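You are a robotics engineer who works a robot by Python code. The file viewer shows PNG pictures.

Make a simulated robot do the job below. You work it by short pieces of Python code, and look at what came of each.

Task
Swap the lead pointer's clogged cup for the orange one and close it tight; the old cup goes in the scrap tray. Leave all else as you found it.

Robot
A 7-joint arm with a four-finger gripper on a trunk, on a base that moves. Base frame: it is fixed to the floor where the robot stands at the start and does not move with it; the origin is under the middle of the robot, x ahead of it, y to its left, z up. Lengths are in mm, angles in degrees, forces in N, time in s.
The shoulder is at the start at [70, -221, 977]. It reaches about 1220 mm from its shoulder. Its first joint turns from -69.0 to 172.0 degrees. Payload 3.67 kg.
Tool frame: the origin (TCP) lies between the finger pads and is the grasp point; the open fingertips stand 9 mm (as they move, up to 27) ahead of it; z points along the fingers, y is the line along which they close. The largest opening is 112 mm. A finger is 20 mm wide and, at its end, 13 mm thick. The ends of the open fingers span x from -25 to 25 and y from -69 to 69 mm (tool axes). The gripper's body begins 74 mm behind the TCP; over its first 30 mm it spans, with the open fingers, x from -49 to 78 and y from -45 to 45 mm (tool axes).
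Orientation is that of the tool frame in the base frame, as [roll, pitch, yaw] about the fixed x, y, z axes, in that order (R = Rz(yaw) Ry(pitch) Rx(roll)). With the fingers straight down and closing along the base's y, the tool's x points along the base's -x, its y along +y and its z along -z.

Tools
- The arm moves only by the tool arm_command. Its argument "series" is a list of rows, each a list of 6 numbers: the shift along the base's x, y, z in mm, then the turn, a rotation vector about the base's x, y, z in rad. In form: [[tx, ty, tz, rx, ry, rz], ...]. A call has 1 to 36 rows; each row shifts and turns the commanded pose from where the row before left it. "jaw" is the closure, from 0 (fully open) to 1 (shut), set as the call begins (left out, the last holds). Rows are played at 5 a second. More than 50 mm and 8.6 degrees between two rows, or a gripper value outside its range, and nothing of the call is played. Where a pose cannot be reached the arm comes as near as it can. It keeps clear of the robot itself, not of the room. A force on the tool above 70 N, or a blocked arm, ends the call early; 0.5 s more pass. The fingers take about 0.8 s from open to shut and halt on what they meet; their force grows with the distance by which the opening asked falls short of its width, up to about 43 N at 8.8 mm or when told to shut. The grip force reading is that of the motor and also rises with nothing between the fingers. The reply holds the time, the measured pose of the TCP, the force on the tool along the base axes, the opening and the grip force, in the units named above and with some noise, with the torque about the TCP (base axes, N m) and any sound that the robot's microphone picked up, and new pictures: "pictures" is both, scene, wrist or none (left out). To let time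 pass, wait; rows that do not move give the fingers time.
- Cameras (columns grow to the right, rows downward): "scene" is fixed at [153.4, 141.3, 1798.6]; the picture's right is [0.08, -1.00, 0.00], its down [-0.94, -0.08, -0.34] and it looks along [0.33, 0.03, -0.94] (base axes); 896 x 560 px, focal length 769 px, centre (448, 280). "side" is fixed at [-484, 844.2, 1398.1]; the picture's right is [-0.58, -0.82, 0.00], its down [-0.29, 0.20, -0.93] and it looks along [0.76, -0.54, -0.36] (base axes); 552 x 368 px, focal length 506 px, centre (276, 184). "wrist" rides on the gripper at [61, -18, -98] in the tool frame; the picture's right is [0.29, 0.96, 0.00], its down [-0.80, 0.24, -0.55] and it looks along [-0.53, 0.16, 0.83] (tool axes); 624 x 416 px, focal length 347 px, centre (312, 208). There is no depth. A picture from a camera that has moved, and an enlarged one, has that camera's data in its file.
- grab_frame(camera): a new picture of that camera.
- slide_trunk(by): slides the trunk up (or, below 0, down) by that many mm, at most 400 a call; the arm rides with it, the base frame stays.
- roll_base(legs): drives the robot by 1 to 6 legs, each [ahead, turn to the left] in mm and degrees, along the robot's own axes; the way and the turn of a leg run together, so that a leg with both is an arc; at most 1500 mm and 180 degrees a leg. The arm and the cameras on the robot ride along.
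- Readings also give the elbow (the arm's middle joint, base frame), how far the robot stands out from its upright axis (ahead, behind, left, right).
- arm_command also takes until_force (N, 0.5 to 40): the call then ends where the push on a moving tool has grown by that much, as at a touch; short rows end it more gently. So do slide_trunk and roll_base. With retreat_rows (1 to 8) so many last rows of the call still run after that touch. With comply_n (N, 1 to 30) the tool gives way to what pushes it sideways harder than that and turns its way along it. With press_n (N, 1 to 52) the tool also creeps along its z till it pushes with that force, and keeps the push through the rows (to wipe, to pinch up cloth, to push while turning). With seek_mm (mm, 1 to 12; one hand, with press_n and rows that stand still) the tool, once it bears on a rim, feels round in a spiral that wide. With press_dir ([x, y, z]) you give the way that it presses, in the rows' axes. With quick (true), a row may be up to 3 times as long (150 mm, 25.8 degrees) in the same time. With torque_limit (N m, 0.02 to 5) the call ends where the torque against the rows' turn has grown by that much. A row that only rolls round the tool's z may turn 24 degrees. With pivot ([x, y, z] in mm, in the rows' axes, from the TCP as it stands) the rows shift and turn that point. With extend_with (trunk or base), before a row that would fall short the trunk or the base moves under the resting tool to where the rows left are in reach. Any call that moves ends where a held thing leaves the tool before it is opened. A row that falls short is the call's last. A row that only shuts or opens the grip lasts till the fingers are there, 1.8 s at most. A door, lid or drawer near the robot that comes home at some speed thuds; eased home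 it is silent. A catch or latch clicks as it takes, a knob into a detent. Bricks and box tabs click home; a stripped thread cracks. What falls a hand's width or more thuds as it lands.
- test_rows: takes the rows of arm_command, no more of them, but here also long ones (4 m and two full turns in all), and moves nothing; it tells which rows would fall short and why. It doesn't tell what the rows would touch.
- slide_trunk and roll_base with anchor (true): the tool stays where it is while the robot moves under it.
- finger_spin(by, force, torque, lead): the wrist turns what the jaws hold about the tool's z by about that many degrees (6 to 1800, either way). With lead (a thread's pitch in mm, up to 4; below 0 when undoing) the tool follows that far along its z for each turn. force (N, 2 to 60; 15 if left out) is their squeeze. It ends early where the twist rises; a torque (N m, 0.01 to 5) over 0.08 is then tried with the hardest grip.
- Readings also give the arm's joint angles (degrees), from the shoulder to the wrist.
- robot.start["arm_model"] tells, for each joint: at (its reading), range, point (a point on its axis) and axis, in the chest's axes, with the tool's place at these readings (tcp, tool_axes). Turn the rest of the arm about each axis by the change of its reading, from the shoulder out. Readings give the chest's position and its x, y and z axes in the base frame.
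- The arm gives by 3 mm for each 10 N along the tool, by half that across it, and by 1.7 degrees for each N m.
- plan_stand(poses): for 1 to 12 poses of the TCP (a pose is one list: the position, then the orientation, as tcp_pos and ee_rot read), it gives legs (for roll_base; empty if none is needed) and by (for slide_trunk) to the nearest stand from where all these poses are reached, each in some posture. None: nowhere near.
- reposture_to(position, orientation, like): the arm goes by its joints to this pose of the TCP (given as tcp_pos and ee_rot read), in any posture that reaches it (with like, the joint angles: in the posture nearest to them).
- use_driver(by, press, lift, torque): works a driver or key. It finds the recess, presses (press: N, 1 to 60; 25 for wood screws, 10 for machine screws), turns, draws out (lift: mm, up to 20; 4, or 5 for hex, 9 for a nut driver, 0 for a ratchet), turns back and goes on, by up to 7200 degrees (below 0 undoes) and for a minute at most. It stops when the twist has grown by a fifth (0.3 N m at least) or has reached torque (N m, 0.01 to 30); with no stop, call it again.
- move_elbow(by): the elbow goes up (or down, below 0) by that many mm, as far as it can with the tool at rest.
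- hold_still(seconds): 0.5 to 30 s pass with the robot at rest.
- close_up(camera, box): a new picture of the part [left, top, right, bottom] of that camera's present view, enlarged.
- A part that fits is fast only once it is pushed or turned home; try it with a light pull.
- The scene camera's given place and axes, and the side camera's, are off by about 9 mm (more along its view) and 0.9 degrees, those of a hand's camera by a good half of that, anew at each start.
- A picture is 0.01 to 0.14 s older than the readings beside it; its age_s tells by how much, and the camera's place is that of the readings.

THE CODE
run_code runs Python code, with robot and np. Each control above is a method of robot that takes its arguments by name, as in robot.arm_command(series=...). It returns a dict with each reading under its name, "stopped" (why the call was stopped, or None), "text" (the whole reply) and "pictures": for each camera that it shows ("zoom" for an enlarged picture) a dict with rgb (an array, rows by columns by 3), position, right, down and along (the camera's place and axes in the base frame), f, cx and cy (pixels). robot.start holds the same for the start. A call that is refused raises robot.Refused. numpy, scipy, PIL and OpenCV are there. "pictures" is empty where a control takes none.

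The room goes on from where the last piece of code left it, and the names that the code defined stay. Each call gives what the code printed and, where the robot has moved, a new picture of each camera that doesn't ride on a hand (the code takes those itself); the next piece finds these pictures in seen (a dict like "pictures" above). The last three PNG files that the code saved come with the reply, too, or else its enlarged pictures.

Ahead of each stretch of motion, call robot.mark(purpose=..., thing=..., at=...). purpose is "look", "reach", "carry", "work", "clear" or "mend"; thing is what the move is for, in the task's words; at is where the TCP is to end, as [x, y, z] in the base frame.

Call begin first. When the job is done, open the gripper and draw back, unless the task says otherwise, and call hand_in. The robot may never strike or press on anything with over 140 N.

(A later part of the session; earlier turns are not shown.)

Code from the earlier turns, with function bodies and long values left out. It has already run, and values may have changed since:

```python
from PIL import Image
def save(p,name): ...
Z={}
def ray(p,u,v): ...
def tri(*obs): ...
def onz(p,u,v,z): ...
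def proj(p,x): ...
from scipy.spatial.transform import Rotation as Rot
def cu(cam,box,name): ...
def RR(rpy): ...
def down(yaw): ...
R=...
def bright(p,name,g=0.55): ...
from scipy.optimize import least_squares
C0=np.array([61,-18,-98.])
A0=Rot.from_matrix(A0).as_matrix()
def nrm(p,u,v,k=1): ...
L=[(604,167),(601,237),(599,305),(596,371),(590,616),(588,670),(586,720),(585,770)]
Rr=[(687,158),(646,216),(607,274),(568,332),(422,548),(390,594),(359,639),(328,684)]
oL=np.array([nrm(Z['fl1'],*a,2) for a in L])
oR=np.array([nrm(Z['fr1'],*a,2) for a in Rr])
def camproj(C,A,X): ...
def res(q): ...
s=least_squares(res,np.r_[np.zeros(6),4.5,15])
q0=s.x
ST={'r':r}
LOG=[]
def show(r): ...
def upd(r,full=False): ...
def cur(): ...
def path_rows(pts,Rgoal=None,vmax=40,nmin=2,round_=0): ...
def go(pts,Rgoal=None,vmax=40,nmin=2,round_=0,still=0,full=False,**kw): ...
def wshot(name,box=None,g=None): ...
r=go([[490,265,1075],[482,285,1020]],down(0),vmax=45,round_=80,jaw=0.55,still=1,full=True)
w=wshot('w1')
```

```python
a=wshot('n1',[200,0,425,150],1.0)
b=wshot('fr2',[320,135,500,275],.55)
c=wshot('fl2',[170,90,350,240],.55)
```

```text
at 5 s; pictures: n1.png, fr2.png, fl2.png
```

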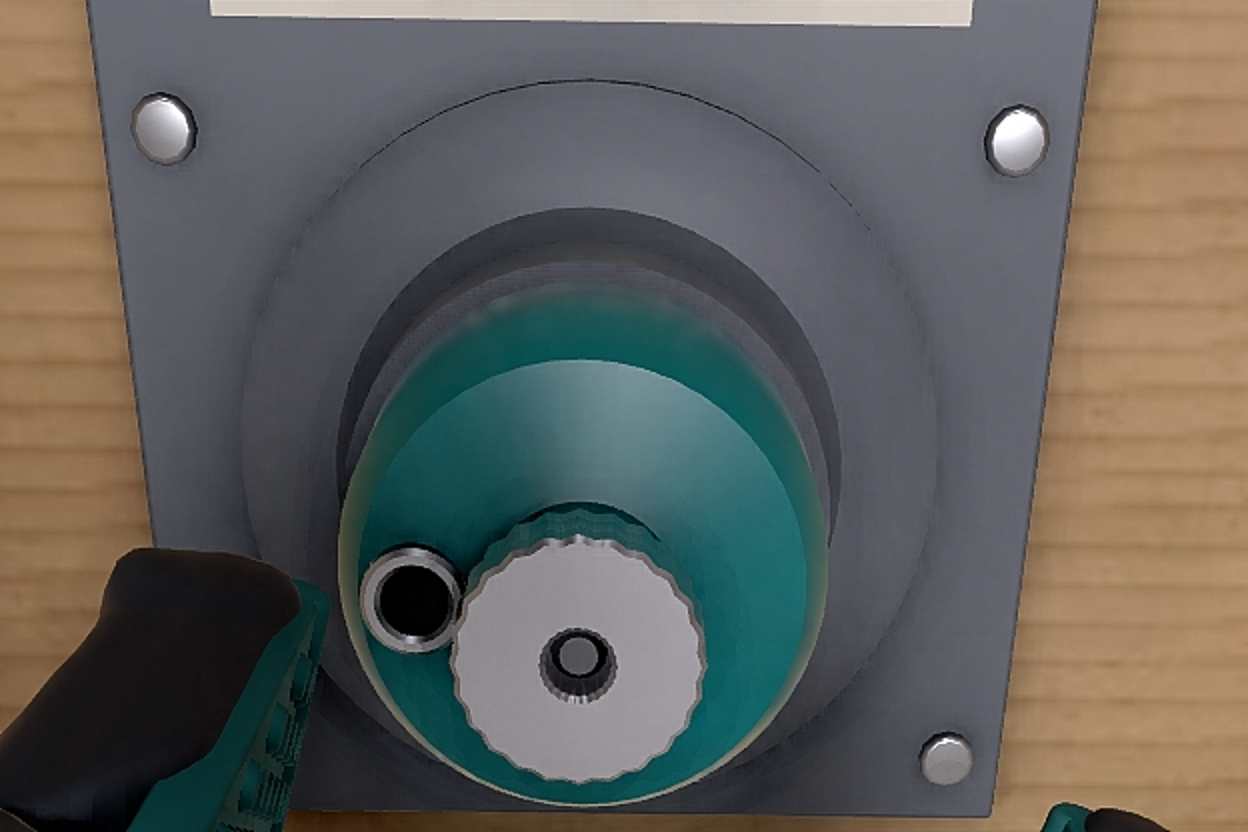

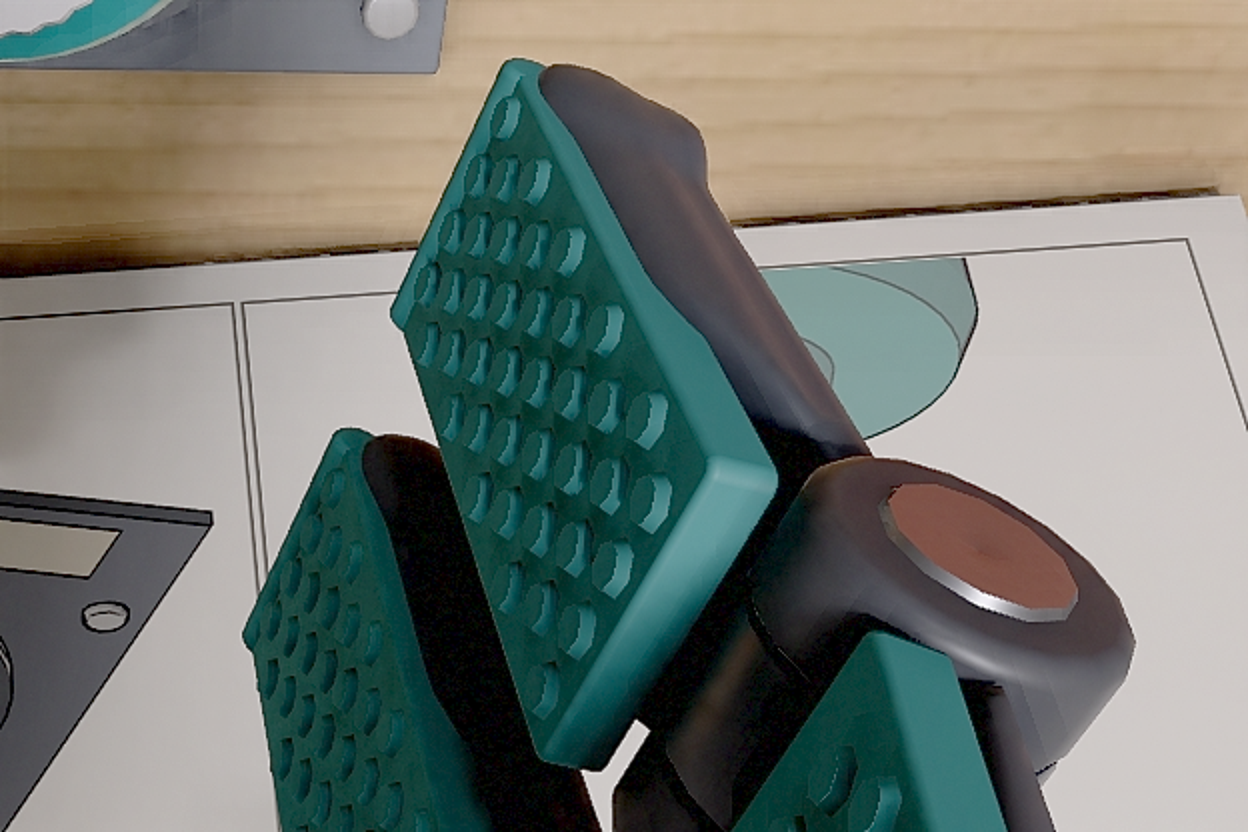

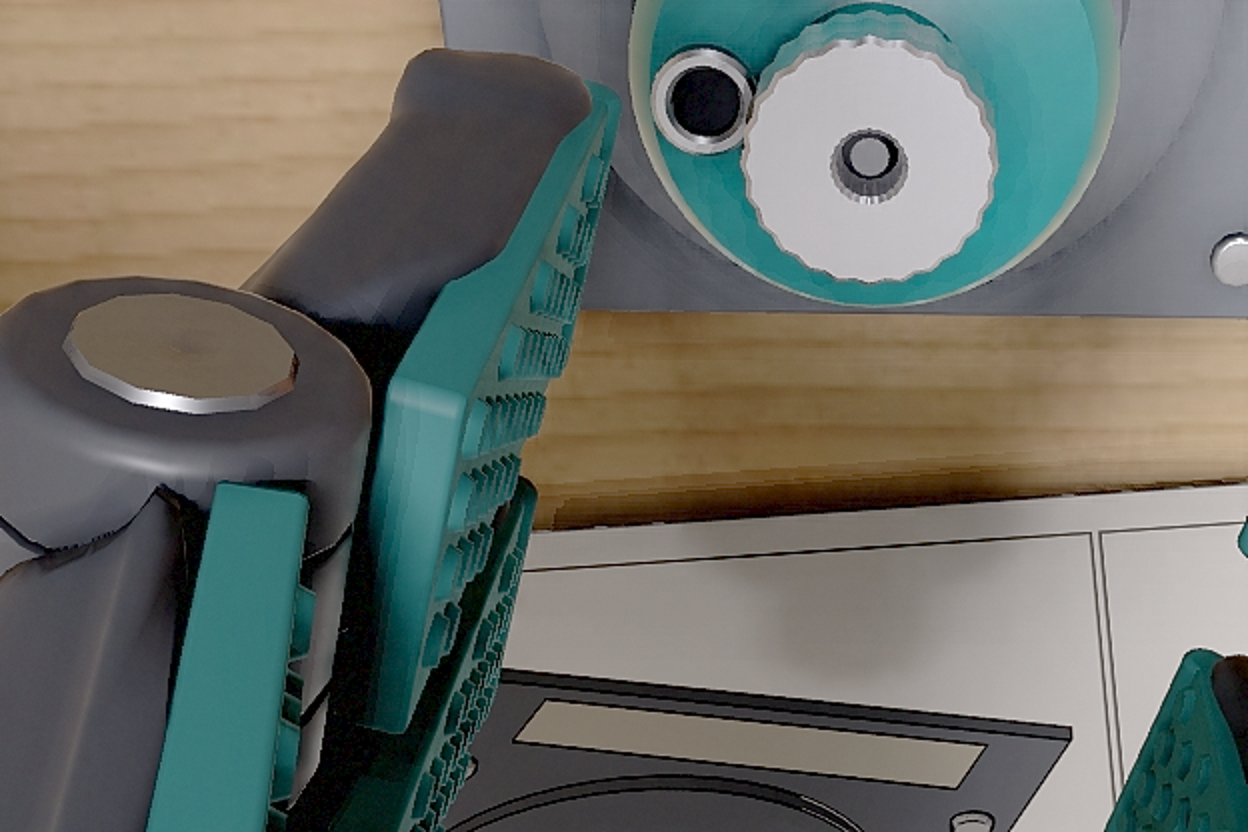

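```python
R2=[(502,118),(475,177),(450,233),(425,285),(330,488),(311,535),(292,577),(273,620)]
oR2=np.array([nrm(Z['fr2'],*a,2) for a in R2])
# tip corners (near outer, far inner) left and right
tipsL0=np.array([nrm(Z['fl1'],*a,2) for a in [(635,64),(617,522)]]);tipsR0=np.array([nrm(Z['fr1'],*a,2) for a in [(681,87),(424,478)]])
tipsL2=np.array([nrm(Z['fl2'],*a,2) for a in [(621,97),(537,492)]]);tipsR2=np.array([nrm(Z['fr2'],*a,2) for a in [(503,66),(334,435)]])
def res(q):
    C=C0+q[:3];A=A0@Rot.from_rotvec(np.radians(q[3:6])).as_matrix();s,c,dz,zs,hw,dg=q[6:12]
    xs=np.r_[c+s*np.array([1.5,.5,-.5,-1.5]),-c+s*np.array([1.5,.5,-.5,-1.5])]
    XL=np.c_[xs,np.full(8,-56.15+dg),np.full(8,zs)];XR=XL*[1,-1,1]
    X2=np.c_[xs,np.full(8,25.-dg),np.full(8,zs+dz)]
    T0=np.array([[c+hw,56.15-dg,8.7],[-c+hw,56.15-dg,8.7]]);T2=np.array([[c+hw,25-dg,8.7+dz],[-c+hw,25-dg,8.7+dz]]);m=np.array([1,-1,1])
    f=lambda X,o,sg:((camproj(C,A,X)-o)*347/sg).ravel()
    return np.r_[f(XL,oL,.3),f(XR,oR,.3),f(X2,oR2,.3),f(T0*m,tipsL0,.5),f(T0,tipsR0,.5),f(T2*m,tipsL2,.5),f(T2,tipsR2,.5),q[:3]/5,q[3:6]/.6,(c-15)/.1,dg/.5]
s=least_squares(res,np.r_[q0,17,5,9.5,0]);print(s.x,'\n',s.fun, '\n',np.sqrt(np.diag(np.linalg.inv(s.jac.T@s.jac))))
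q1=s.x;Cc=C0+q1[:3];Ac=A0@Rot.from_rotvec(np.radians(q1[3:6])).as_matrix()
def truepose(p):
    Aw=np.array([p['right'],p['down'],p['along']]);Rm=Rot.from_matrix(Aw.T@A0)
    return np.array(p['position'])-Rm.apply(C0),Rm
def wcam(p,k=2):
    t,Rm=truepose(p);Aw=Rm.apply(Ac)
    return dict(position=t+Rm.apply(Cc),right=Aw[0],down=Aw[1],along=Aw[2],f=p['f']*k,cx=p['cx']*k-.5,cy=p['cy']*k-.5)
W=wcam(Z['n1']);print(truepose(Z['n1'])[0],truepose(Z['n1'])[1].as_euler('xyz',degrees=True))
for z in (850,855,858,862):
    a,b,c=[onz(W,*u,z) for u in [(164,129),(1017,140),(946,759)]]
    print(z,a,b,c,np.linalg.norm(a-b),np.linalg.norm(b-c))
print('ref',np.linalg.norm(np.array([429.5,324.3])-[457.6,224.7]),np.linalg.norm(np.array([429.5,324.3])-[506.6,346]))
for z in (922,926,930,934):
    print(z,onz(W,579,660,z),np.linalg.norm(onz(W,452,660,z)-onz(W,707,660,z)))
```

```text
[ 8.56 -3.63  0.52  1.48  0.85 -0.23  4.23 15.18 17.97  4.55  9.44 -0.85] 
 [-1.02 -4.17 -0.31 -2.91 -0.15 -2.29  0.65 -2.19  0.49  0.23  0.88  0.13
  1.29  1.24  1.14  1.22 -0.78  1.35 -0.59  2.3  -0.69  2.14 -0.07  0.92
  0.7  -0.75  0.85 -0.39  1.   -0.27  1.65 -0.9  -1.21  3.32 -0.66  1.76
 -0.75  0.83 -0.38  1.15  0.42  0.64 -0.5  -0.71 -1.08 -0.   -1.33 -0.56
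 -1.11  5.98 -0.15  6.92  1.19 -3.43  0.6  -3.4  -1.17  0.63 -0.55 -1.32
  1.06 -3.99  1.45 -4.1   1.71 -0.73  0.1   2.47  1.42 -0.38  1.78 -1.7 ] 
 [0.27 0.34 0.36 0.12 0.15 0.07 0.02 0.04 0.15 0.16 0.1  0.11]
[ 483.63  282.37 1019.74] [-179.91    0.16 -179.88]
850 [459.4 220.5 850. ] [430.73 321.92 850.  ] [509.58 344.45 850.  ] 105.39363077132784 82.00553155413762
855 [458.55 221.25 855.  ] [430.41 320.77 855.  ] [507.79 342.89 855.  ] 103.42044664034992 80.47022043210102
858 [458.04 221.71 858.  ] [430.22 320.09 858.  ] [506.71 341.95 858.  ] 102.2365361617632 79.54903375887912
862 [457.35 222.31 862.  ] [429.97 319.17 862.  ] [505.28 340.69 862.  ] 100.65798885698081 78.32078486124982
ref 103.48801863017769 80.09556791733237
922 [484.19 280.62 922.  ] 26.72662897343258
926 [482.74 280.21 926.  ] 26.178572736799357
930 [481.3 279.8 930. ] 25.63051650016608
934 [479.86 279.4  934.  ] 25.082460263532816
at 5 s; pictures: none, as the robot has not moved
```

```python
def cur():
    p=robot.grab_frame(camera='wrist')['pictures']['wrist'];return truepose(p)
def wshot(name,box=None,g=None):
    p=(robot.grab_frame(camera='wrist')['pictures']['wrist'] if box is None else robot.close_up(camera='wrist',box=[int(round(b)) for b in box])['pictures']['zoom'])
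    p=dict(p);p['tcp']=np.array(ST['r']['tcp_pos']);p['R']=RR(ST['r']['ee_rot']);p['gap']=ST['r']['finger_gap'];Z[name]=p
    bright(p,name+'.png',g or 0.8);return p
def pose():
    t,Rm=cur();print('cam-based',t,Rm.as_euler('xyz',degrees=True));return t,Rm
robot.mark(purpose='reach',thing="the lead pointer's thumb nut",at=[482.4,280.1,963])
r=go([[482.4,280.1,963]],down(0),vmax=25,jaw=0.62,still=1)
pose()
wshot('w2');wshot('n2',[190,20,430,220],1.0)
cu('side',[195,160,285,240],'s2');
```

```text
t 6.1 tcp [480.7, 280.2, 963.6] rot [-179.8, 0.2, -179.9] F [0.3, 0.0, 0.7] T [-0.02, 0.02, 0.05] gap 42.9 grip 0.0 stopped None
cam-based [481.87 279.28 963.54] [-179.91    0.26 -179.78]
at 6 s; pictures: scene, side, w2.png, n2.png, s2.png
```

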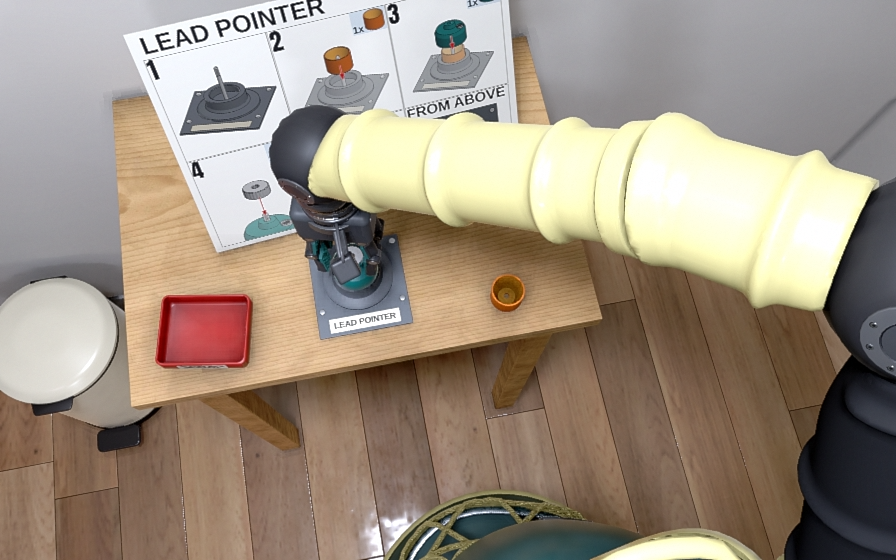

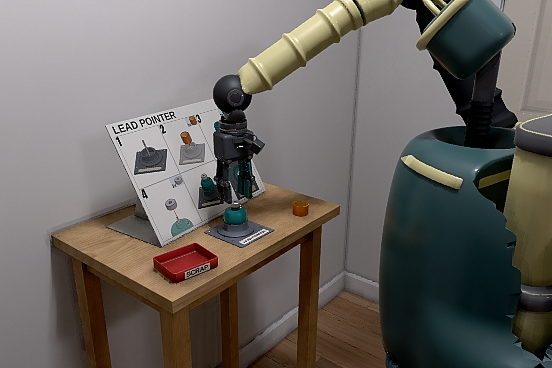

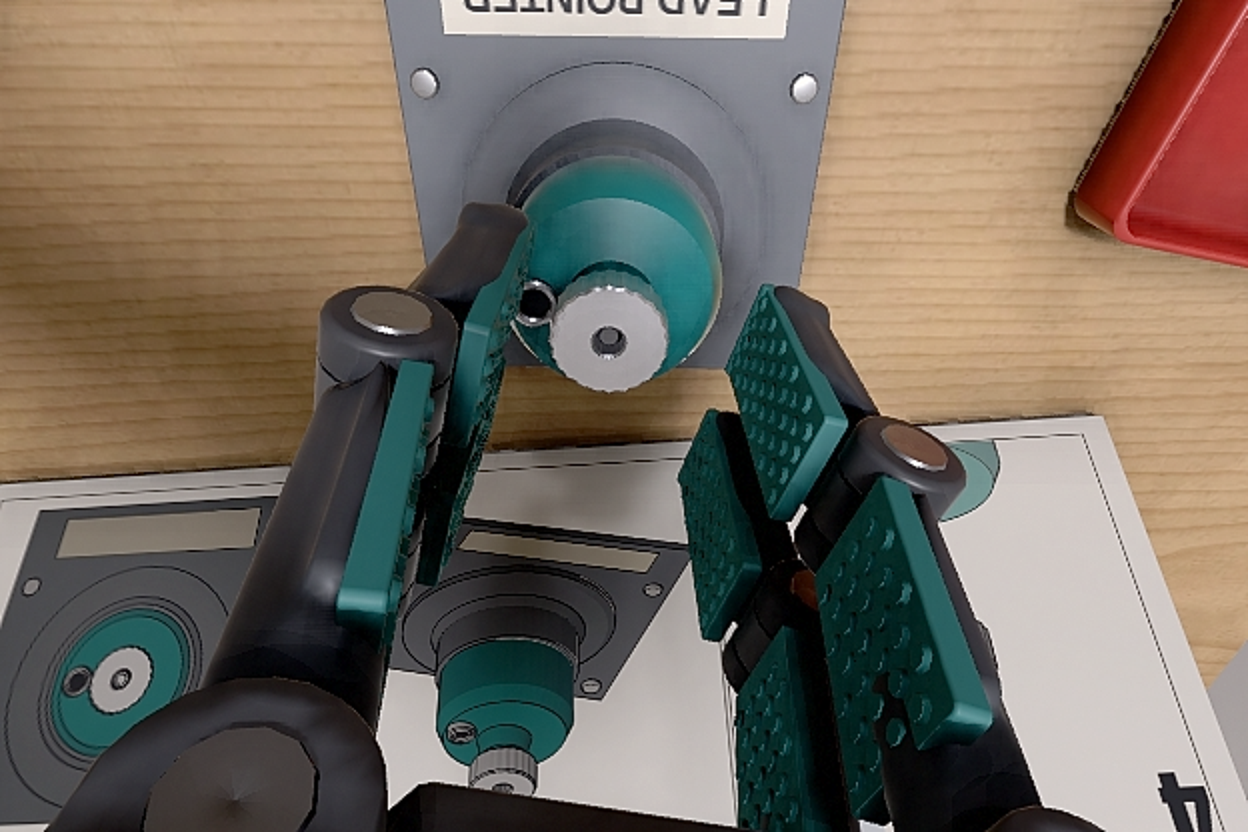

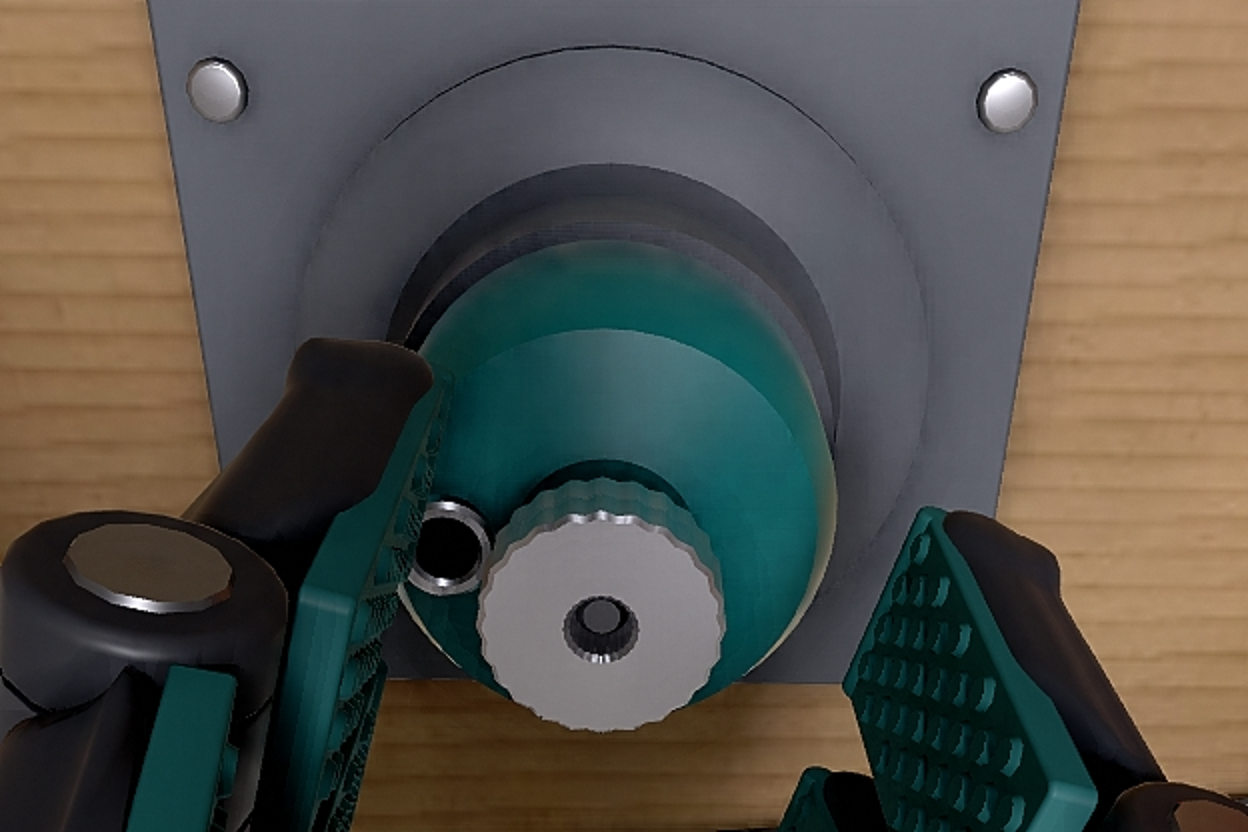

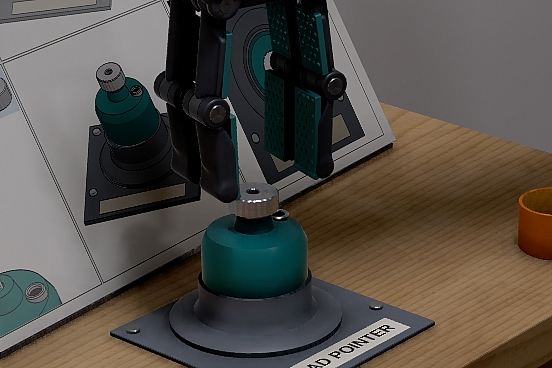

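```python
W1=wcam(Z['n1']);W2=wcam(Z['n2'])
for n,a,b in [('nut hole',(578,665),(601,629)),('rivR',(164,129),(217,90)),('rivL',(1017,140),(1007,101)),('tip',(577.5,657),(600.5,615)),('guide',(412,600),(443,547))]:
    print(n,tri((W1,*a),(W2,*b)))
for z in (924,926,928,930):
    print(z,onz(W1,578,665,z),np.linalg.norm(onz(W1,452,665,z)-onz(W1,707,665,z)),onz(W2,601,629,z),np.linalg.norm(onz(W2,478,629,z)-onz(W2,725,629,z)))
# side view: finger tips vs nut
t,Rm=cur()
s2=Z['s2']
for nm,X in [('L near',[25,21.45,27]),('R near',[25,-21.45,27]),('R near in',[5,-21.45,27]),('R far in',[-5,-21.45,27]),('R far',[-25,-21.45,27])]:
    print(nm,proj(s2,t+Rm.apply(X)))
print('nut',proj(s2,[482.4,280.1,927]))
Image.fromarray((255*(s2['rgb']/255.)**.6).astype(np.uint8)).crop((150,90,370,250)).resize((1100,800),Image.BICUBIC).save('a.png')
```

```text
nut hole (array([484.03, 279.26, 924.84]), [1.2, 1.2])
rivR (array([454.27, 223.94, 877.51]), [0.8, 0.8])
rivL (array([432.91, 327.05, 826.25]), [0.7, 0.7])
tip (array([485.01, 279.47, 919.88]), [1.2, 1.2])
guide (array([487.62, 261.33, 908.69]), [1.2, 1.2])
924 [484.01 280.46 924.  ] 26.49333941940413 [484.81 278.27 924.  ] 26.591331691806776
926 [483.28 280.26 926.  ] 26.218889281635605 [483.75 277.96 926.  ] 26.202426760865745
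928 [482.56 280.05 928.  ] 25.944439143867037 [482.68 277.66 928.  ] 25.81352182992472
930 [481.83 279.85 930.  ] 25.669989006098508 [481.61 277.36 930.  ] 25.424616898983707
L near [249.89 202.41]
R near [321.46 183.38]
R near in [300.8  171.19]
R far in [290.67 165.21]
R far [270.77 153.47]
nut [259.27 194.4 ]
at 6 s; pictures: a.png
```

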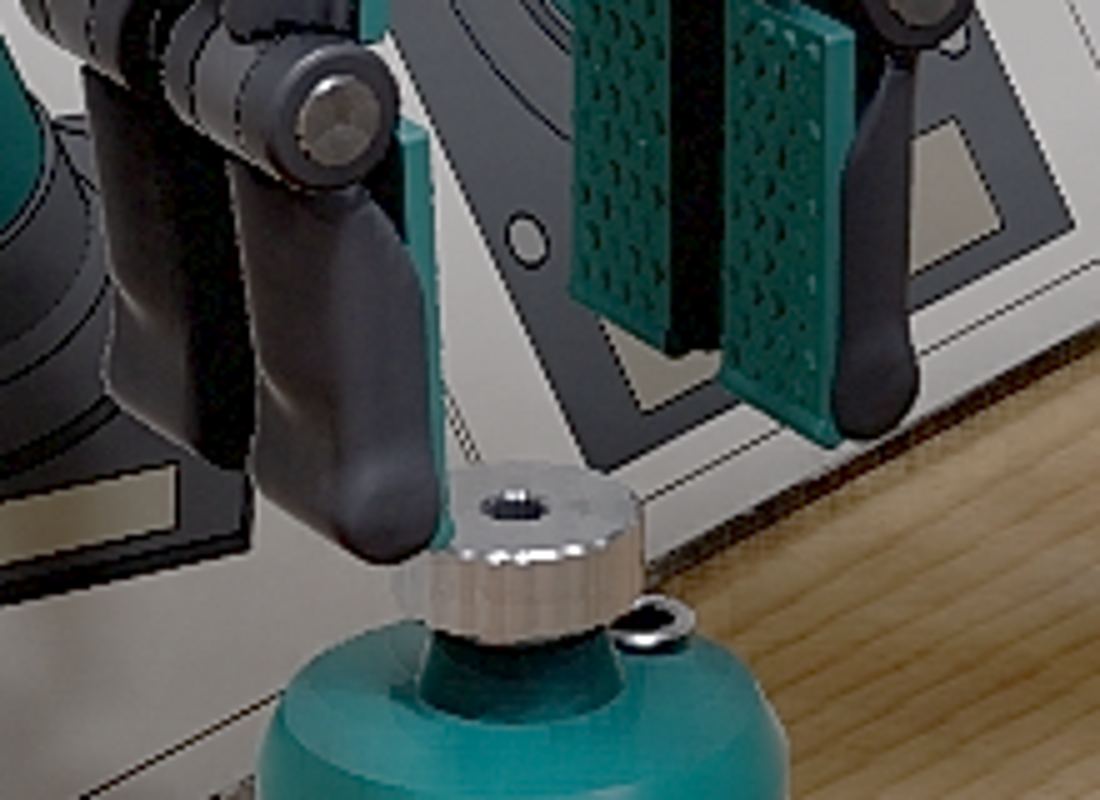

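```python
robot.mark(purpose='reach',thing="the lead pointer's thumb nut",at=[483.4,278.5,945])
r=go([[483.4,278.5,945]],None,vmax=10,still=3)
pose()
wshot('n3',[190,60,430,260],.8)
r=upd(robot.arm_command(series=[[0.]*6]*5,jaw=1-21.5/112),True)
pose()
wshot('n4',[190,60,430,260],.8)
cu('side',[205,175,270,230],'s3');
```

```text
t 7.5 tcp [481.0, 281.5, 945.8] rot [-179.9, 0.2, -179.9] F [0.1, -0.9, 0.0] T [0.04, 0.0, -0.01] gap 42.9 grip 0.1 stopped None
cam-based [482.46 281.52 946.46] [-179.99    0.16 -179.96]
clock: 8.9
tcp_pos: [481.2, 280.0, 945.9]
ee_rot: [-179.7, 0.2, -179.9]
wrist_force: [2.0, -3.8, 1.0]
mean force: [0.96, -2.03, 0.12]
ft_torque: [-0.06, -0.02, 0.01]
finger_gap: 23.3
grip_force: 7.6
joint angles: [152.7, -10.5, 57.0, 103.6, -21.6, -54.8, 68.8]
elbow: [316.9, -97.3, 1417.7]
joints allow a turn about the tool's z of: [30.0, -280.0]
trunk travel left (down, up): [-425.0, 415.0]
robot x, y, heading: [0.5, -0.5, -0.0]
stands out: [542.0, 280.0, 346.0, 300.0]
chest position: [0.5, -0.6, 975.7]
chest axes: [[1.0, 0.0, -0.0002], [0.0, 1.0, 0.0003], [0.0002, -0.0003, 1.0]]
cam-based [483.13 279.94 945.96] [-179.72    0.14 -179.98]
at 9 s; pictures: scene, side, n3.png, n4.png, s3.png
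```

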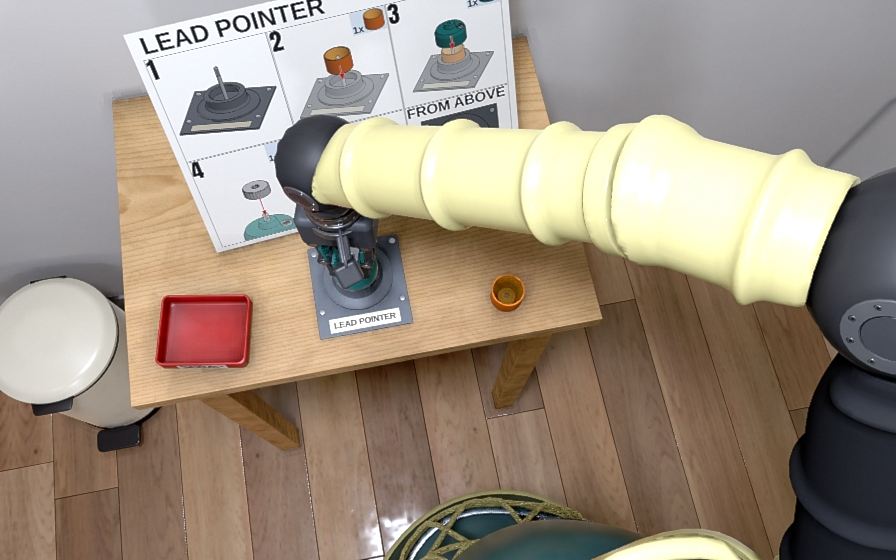

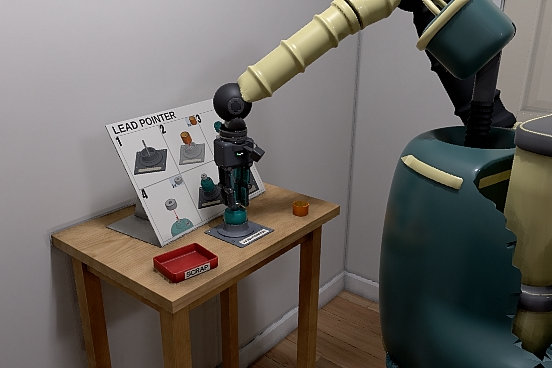

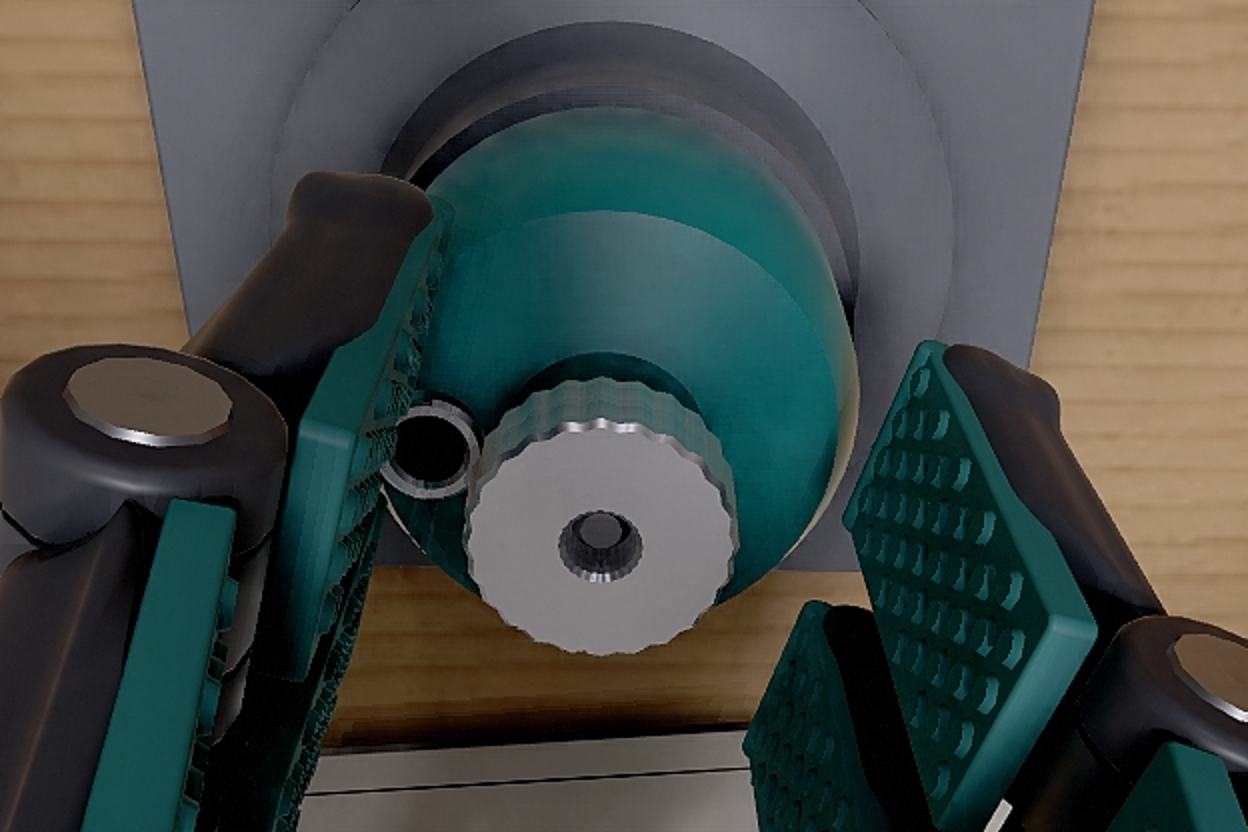

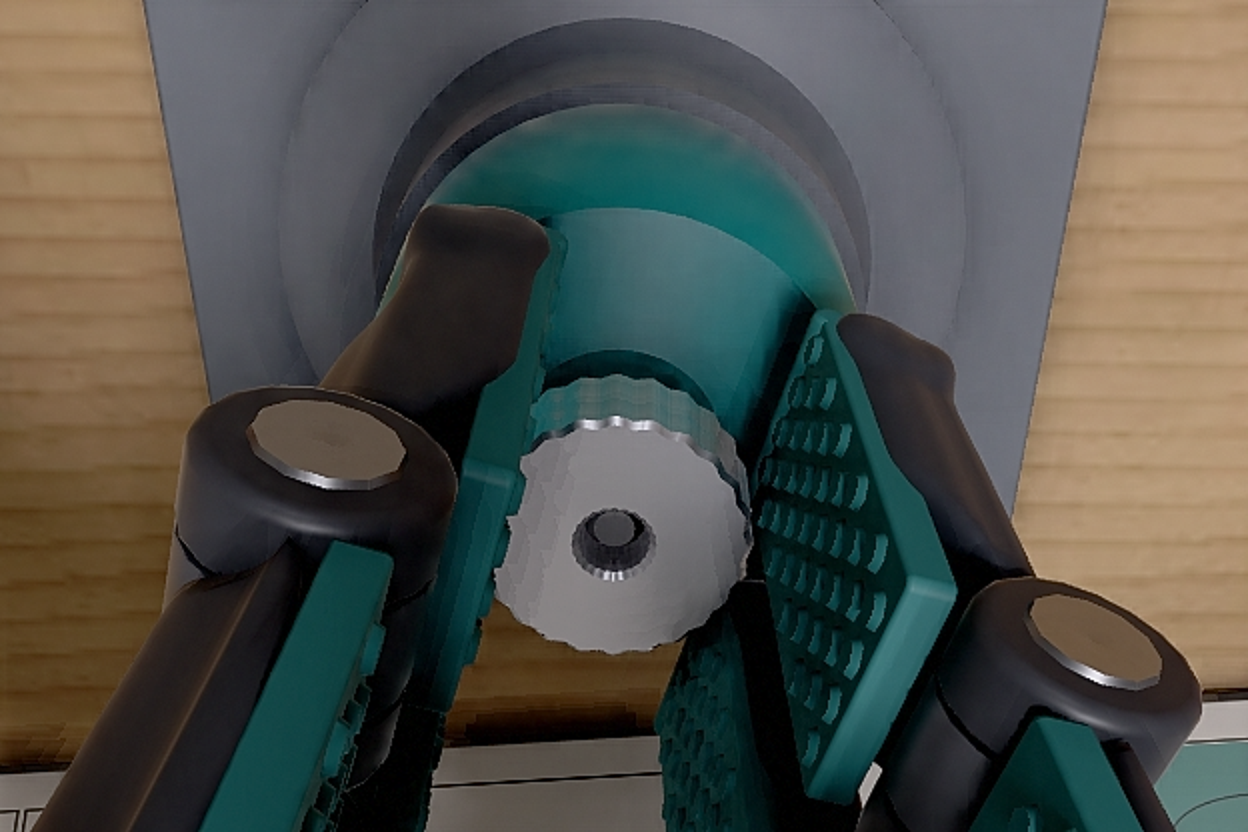

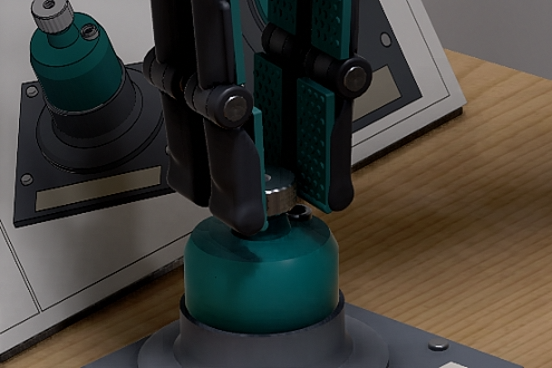

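```python
def tcam(p,k=2):
    return dict(position=Cc,right=Ac[0],down=Ac[1],along=Ac[2],f=p['f']*k,cx=p['cx']*k-.5,cy=p['cy']*k-.5)
def circ(p,pts,z):
    T=tcam(p);X=np.array([onz(T,u,v,z)[:2] for u,v in pts])
    A=np.c_[2*X,np.ones(len(X))];sol=np.linalg.lstsq(A,(X**2).sum(1),rcond=None)[0]
    r_=np.sqrt(sol[2]+sol[0]**2+sol[1]**2);return sol[:2],2*r_,np.abs(np.linalg.norm(X-sol[:2],axis=1)-r_).max()
for nm,h,l,rr in [('n1',(578,665),452,707),('n2',(601,629),478,725),('n3',(600.5,545),466,739),('n4',(614,543),479,753)]:
    T=tcam(Z[nm])
    zs=np.arange(10,110,.05);ds=[np.linalg.norm(onz(T,l,h[1],z)-onz(T,rr,h[1],z)) for z in zs]
    z=np.interp(26.2,ds,zs);print(nm,onz(T,*h,z))
r=robot.hold_still(seconds=1.0);print(r['text'][:330])
```

```text
n1 [ 0.65 -1.97 93.6 ]
n2 [-1.7  -1.26 37.54]
n3 [-1.18 -1.5  20.17]
n4 [-0.39 -0.38 19.8 ]
clock: 9.9
tcp_pos: [481.2, 280.0, 945.9]
ee_rot: [-179.7, 0.2, -179.9]
wrist_force: [1.0, -2.9, -0.3]
mean force: [1.62, -2.93, 0.0]
ft_torque: [-0.1, -0.02, 0.0]
finger_gap: 23.3
grip_force: 7.6
joint angles: [152.7, -10.5, 57.0, 103.6, -21.6, -54.8, 68.8]
elbow: [316.9, -97.3, 1417.7]
trunk travel left (down, up): [-425.0, 41
at 10 s; pictures: scene, side
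```

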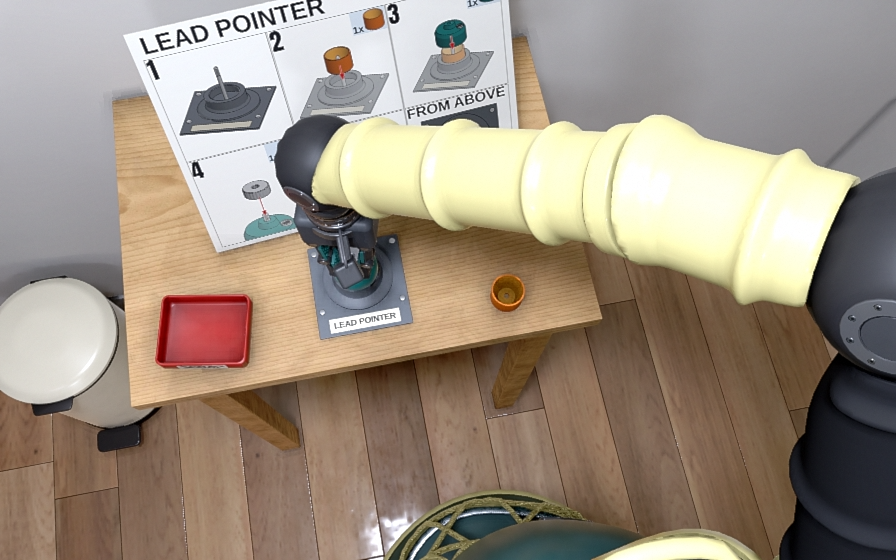

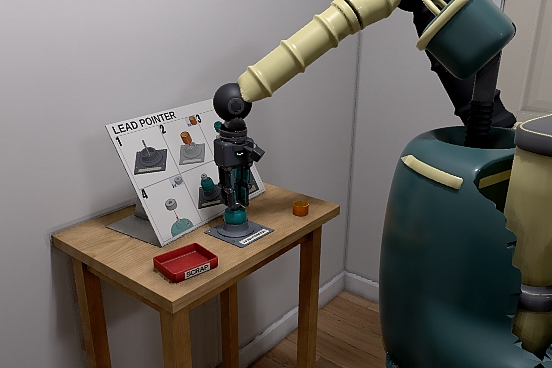

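```python
robot.mark(purpose='work',thing="the lead pointer's thumb nut",at=[482,279,948])
r=upd(robot.arm_command(series=[[0.9,-1.25,0,0,0,0],[0.]*6,[0.]*6,[0.]*6]));print(r.get('mean force'))
r=upd(robot.finger_spin(by=-720,force=20,torque=1.0,lead=-1.0),True)
pose()
wshot('n5',[190,60,430,260],.8)
cu('side',[205,175,270,230],'s3');
```

```text
t 10.8 tcp [481.3, 279.9, 945.9] rot [-179.8, 0.2, -179.9] F [0.3, 0.4, 0.6] T [-0.06, 0.0, 0.0] gap 23.3 grip 7.5 stopped None
[0.09, -0.49, 0.68]
clock: 66.2
tcp_pos: [481.6, 279.9, 947.4]
ee_rot: [179.3, 0.0, -1.5]
wrist_force: [0.4, -0.2, 0.4]
mean force: [-0.05, 0.04, -0.05]
ft_torque: [-0.01, -0.01, -0.02]
finger_gap: 34.8
grip_force: 0.2
joint angles: [105.8, 0.4, 98.3, 103.2, -72.5, -94.9, -73.8]
elbow: [569.0, -191.1, 1122.6]
trunk travel left (down, up): [-424.0, 416.0]
robot x, y, heading: [0.5, -0.5, -0.0]
stands out: [653.0, 280.0, 330.0, 300.0]
chest position: [0.3, -0.3, 976.7]
chest axes: [[1.0, 0.0, -0.0002], [0.0, 1.0, 0.0001], [0.0002, -0.0001, 1.0]]
fingers rolled: -720.0
strokes: 5
cam-based [481.2  280.77 946.45] [179.33   0.13  -1.5 ]
at 66 s; pictures: scene, side, n5.png, s3.png
```

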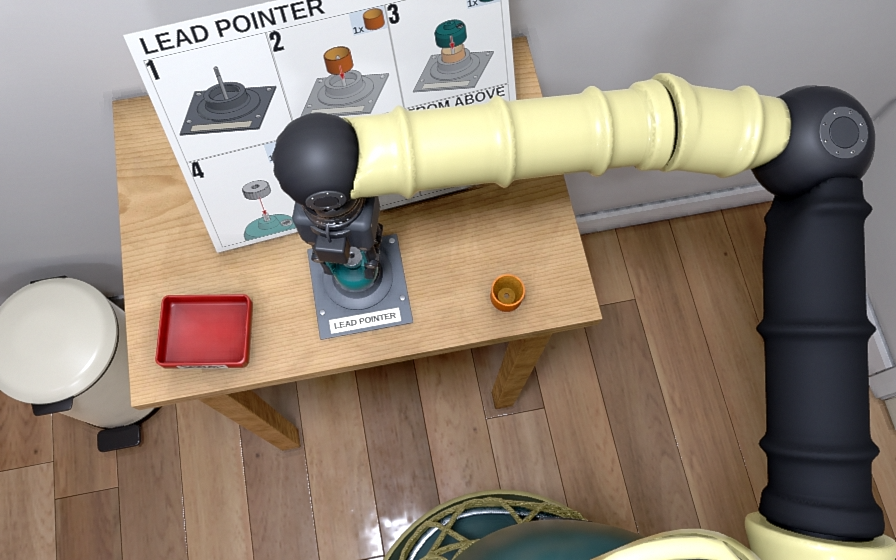

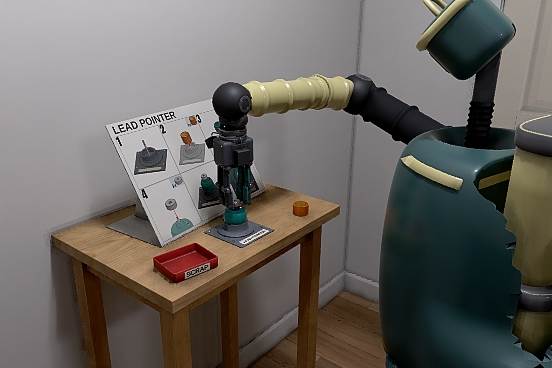

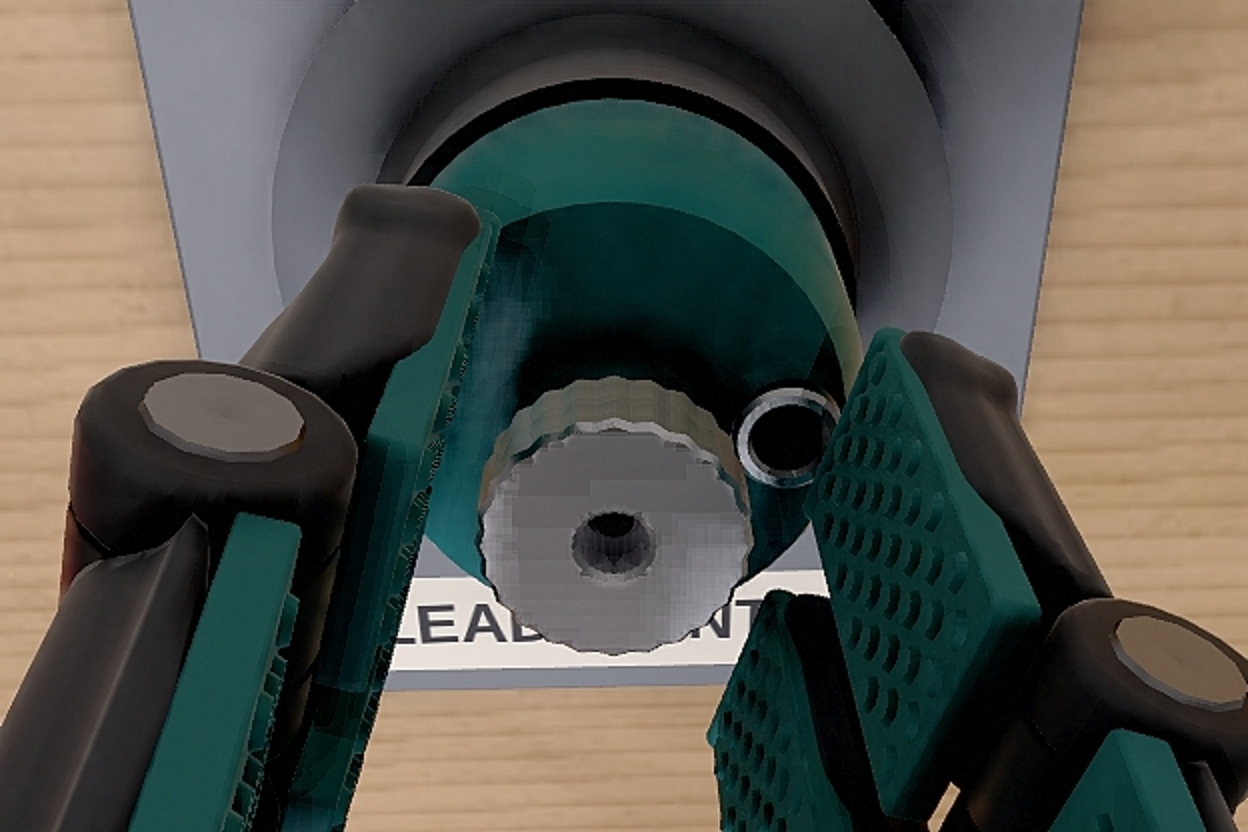

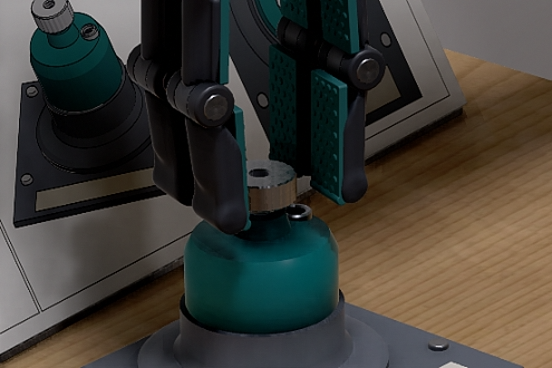

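```python
def sidez(p,u,v,xy=(481.7,284.5)):
    o,d=ray(p,u,v);t=((np.array(xy)-o[:2])@d[:2])/(d[:2]@d[:2]);return (o+t*d)
print(sidez(Z['e'],251,60),sidez(Z['s3'],259.5,173))
robot.mark(purpose='work',thing="the lead pointer's thumb nut",at=[482,280,952])
r=upd(robot.finger_spin(by=-1800,force=15,lead=-1.0),True)
pose()
wshot('n6',[190,60,430,260],.8)
cu('side',[205,175,270,230],'s4');
```

```text
[481.48 284.12 930.37] [481.48 284.12 931.93]
clock: 121.6
tcp_pos: [482.5, 280.3, 954.6]
ee_rot: [179.1, 0.5, 79.1]
wrist_force: [0.1, 0.7, -0.9]
ft_torque: [0.01, 0.0, 0.0]
finger_gap: 22.8
grip_force: 42.9
joint angles: [113.7, 1.0, 91.9, 103.2, -66.9, -87.7, -157.1]
elbow: [543.9, -194.6, 1186.5]
trunk travel left (down, up): [-426.0, 414.0]
robot x, y, heading: [0.5, -0.5, -0.0]
stands out: [633.0, 280.0, 371.0, 300.0]
chest position: [0.6, -1.0, 977.7]
chest axes: [[1.0, 0.0, -0.0002], [0.0, 1.0, 0.0001], [0.0002, -0.0001, 1.0]]
fingers rolled: -800.0
strokes: 5
stopped: it has come off its thread and is still held
cam-based [481.3  280.74 954.  ] [179.23   0.61  79.16]
at 122 s; pictures: scene, side, n6.png, s4.png
```

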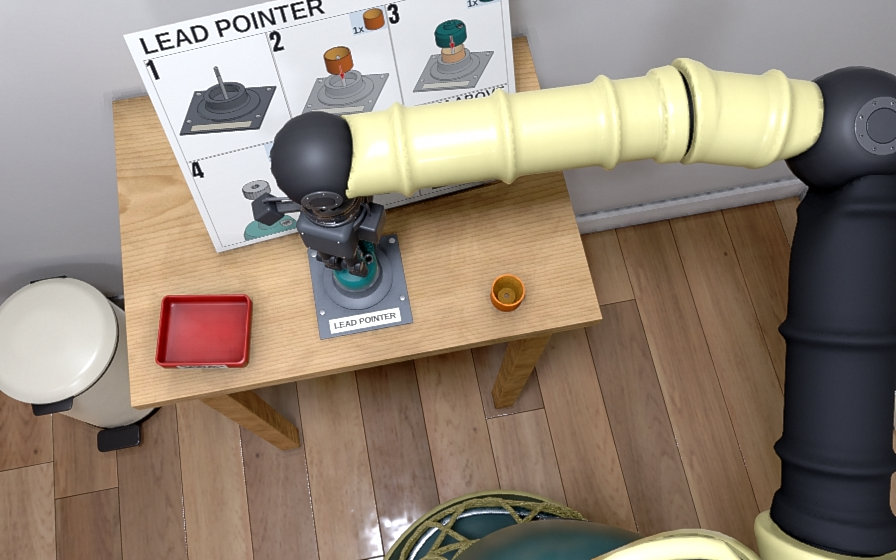

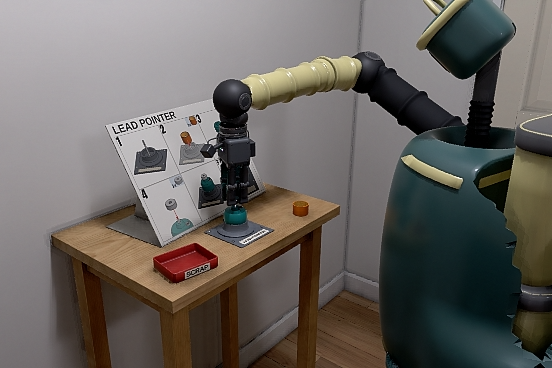

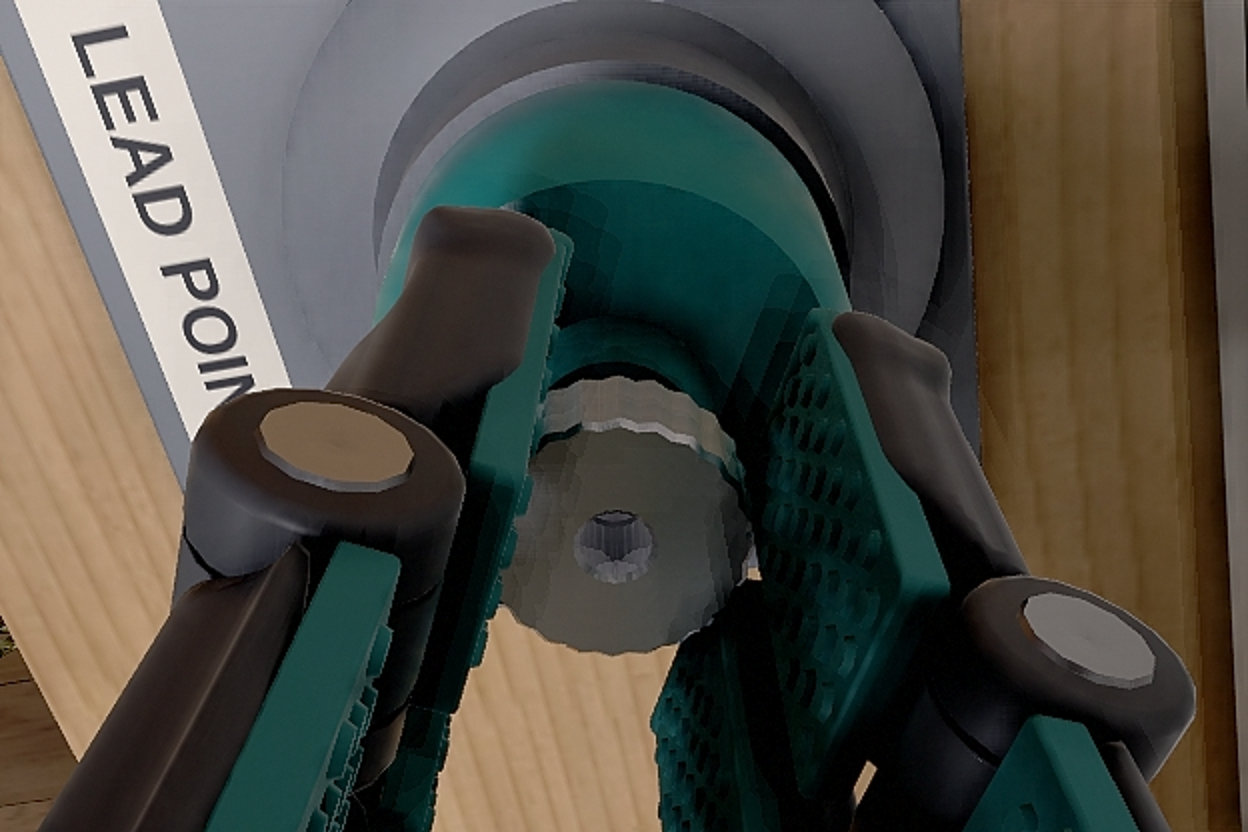

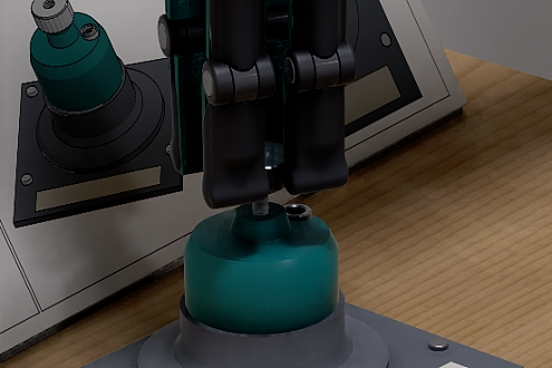

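```python
def rows_from(deltas,rotvec=None,vmax=40,nmin=2,round_=0,rot_from=0.0,rot_to=1.0,wmax=7.5):
    P=[np.zeros(3)]+[np.array(x,float) for x in deltas]
    if round_>0 and len(P)>2:
        Q=[P[0]]
        for i in range(1,len(P)-1):
            a,b,c_=P[i-1],P[i],P[i+1]
            ra=min(round_,np.linalg.norm(a-b)*.5);rc=min(round_,np.linalg.norm(c_-b)*.5)
            s_=b+(a-b)/np.linalg.norm(a-b)*ra;e_=b+(c_-b)/np.linalg.norm(c_-b)*rc
            for t in np.linspace(0,1,12):Q.append((1-t)**2*s_+2*t*(1-t)*b+t*t*e_)
        Q.append(P[-1]);P=Q
    P=np.array(P);d=np.r_[0,np.cumsum(np.linalg.norm(np.diff(P,axis=0),axis=1))]
    rv=np.zeros(3) if rotvec is None else np.array(rotvec,float)
    n=int(max(nmin,np.ceil(d[-1]*1.5/vmax),np.ceil(np.degrees(np.linalg.norm(rv))*1.5/wmax/(rot_to-rot_from))))
    t=np.linspace(0,1,n+1);s_=3*t**2-2*t**3
    u=np.clip((t-rot_from)/(rot_to-rot_from),0,1);u=3*u**2-2*u**3
    X=np.c_[[np.interp(s_*d[-1],d,P[:,i]) for i in range(3)]].T
    return [[float(v) for v in np.r_[X[i+1]-X[i],rv*(u[i+1]-u[i])]] for i in range(n)]
def est():
    t,Rm=cur();return (t+np.array(ST['r']['tcp_pos']))/2,Rm
ZR=[0.]*6
p,Rm=est();print(p)
NUT=np.array([450,165.])
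rv=(down(0)*Rm.inv()).as_rotvec();print(np.degrees(rv))
rows=rows_from([[0,0,30],[NUT[0]-p[0],NUT[1]-p[1],25],[NUT[0]-p[0],NUT[1]-p[1],888-p[2]]],rv,vmax=30,round_=35,rot_from=0.08,rot_to=0.97,wmax=8.4)
print(len(rows),robot.test_rows(series=rows)['text'])
robot.mark(purpose='carry',thing="the thumb nut",at=[450,165,878])
r=upd(robot.arm_command(series=rows+[ZR]),True)
pose()
wshot('n7',None,.8)
cu('side',[240,170,330,250],'s4');
```

```text
[481.9  280.52 954.3 ]
[ -0.02   1.12 100.84]
21 would fall short: row 8, 9, 10, 11, 12, 13, 14, 15, 16, 17, 18, 19, 20 (row 8: joint 6, 7 at its end (1 is at the shoulder); short by 4.0 mm and 2.0 degrees; another posture of the arm reaches the last pose; with extend_with the robot looks for a place from which the rows are in reach)
clock: 124.1
tcp_pos: [467.4, 235.6, 981.7]
ee_rot: [179.7, 0.5, 103.4]
wrist_force: [-0.8, -0.2, -0.9]
ft_torque: [-0.02, 0.01, -0.07]
finger_gap: 22.8
grip_force: 42.8
joint angles: [90.5, -0.9, 116.2, 108.1, -81.0, -115.1, -172.5]
elbow: [587.5, -180.9, 998.5]
out of reach, approached as far as the arm can: row 8 (row 8: joint 6, 7 at its end (1 is at the shoulder); short by 4.0 mm and 2.0 degrees)
joints allow a turn about the tool's z of: [360.0, 0.0]
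trunk travel left (down, up): [-426.0, 414.0]
robot x, y, heading: [0.5, -0.5, -0.0]
stands out: [664.0, 280.0, 317.0, 300.0]
chest position: [1.3, -1.0, 978.9]
chest axes: [[1.0, -0.0002, -0.0002], [0.0002, 1.0, 0.0003], [0.0002, -0.0003, 1.0]]
cam-based [468.36 234.45 983.65] [179.71   0.61 103.6 ]
at 124 s; pictures: scene, side, n7.png, s4.png
```

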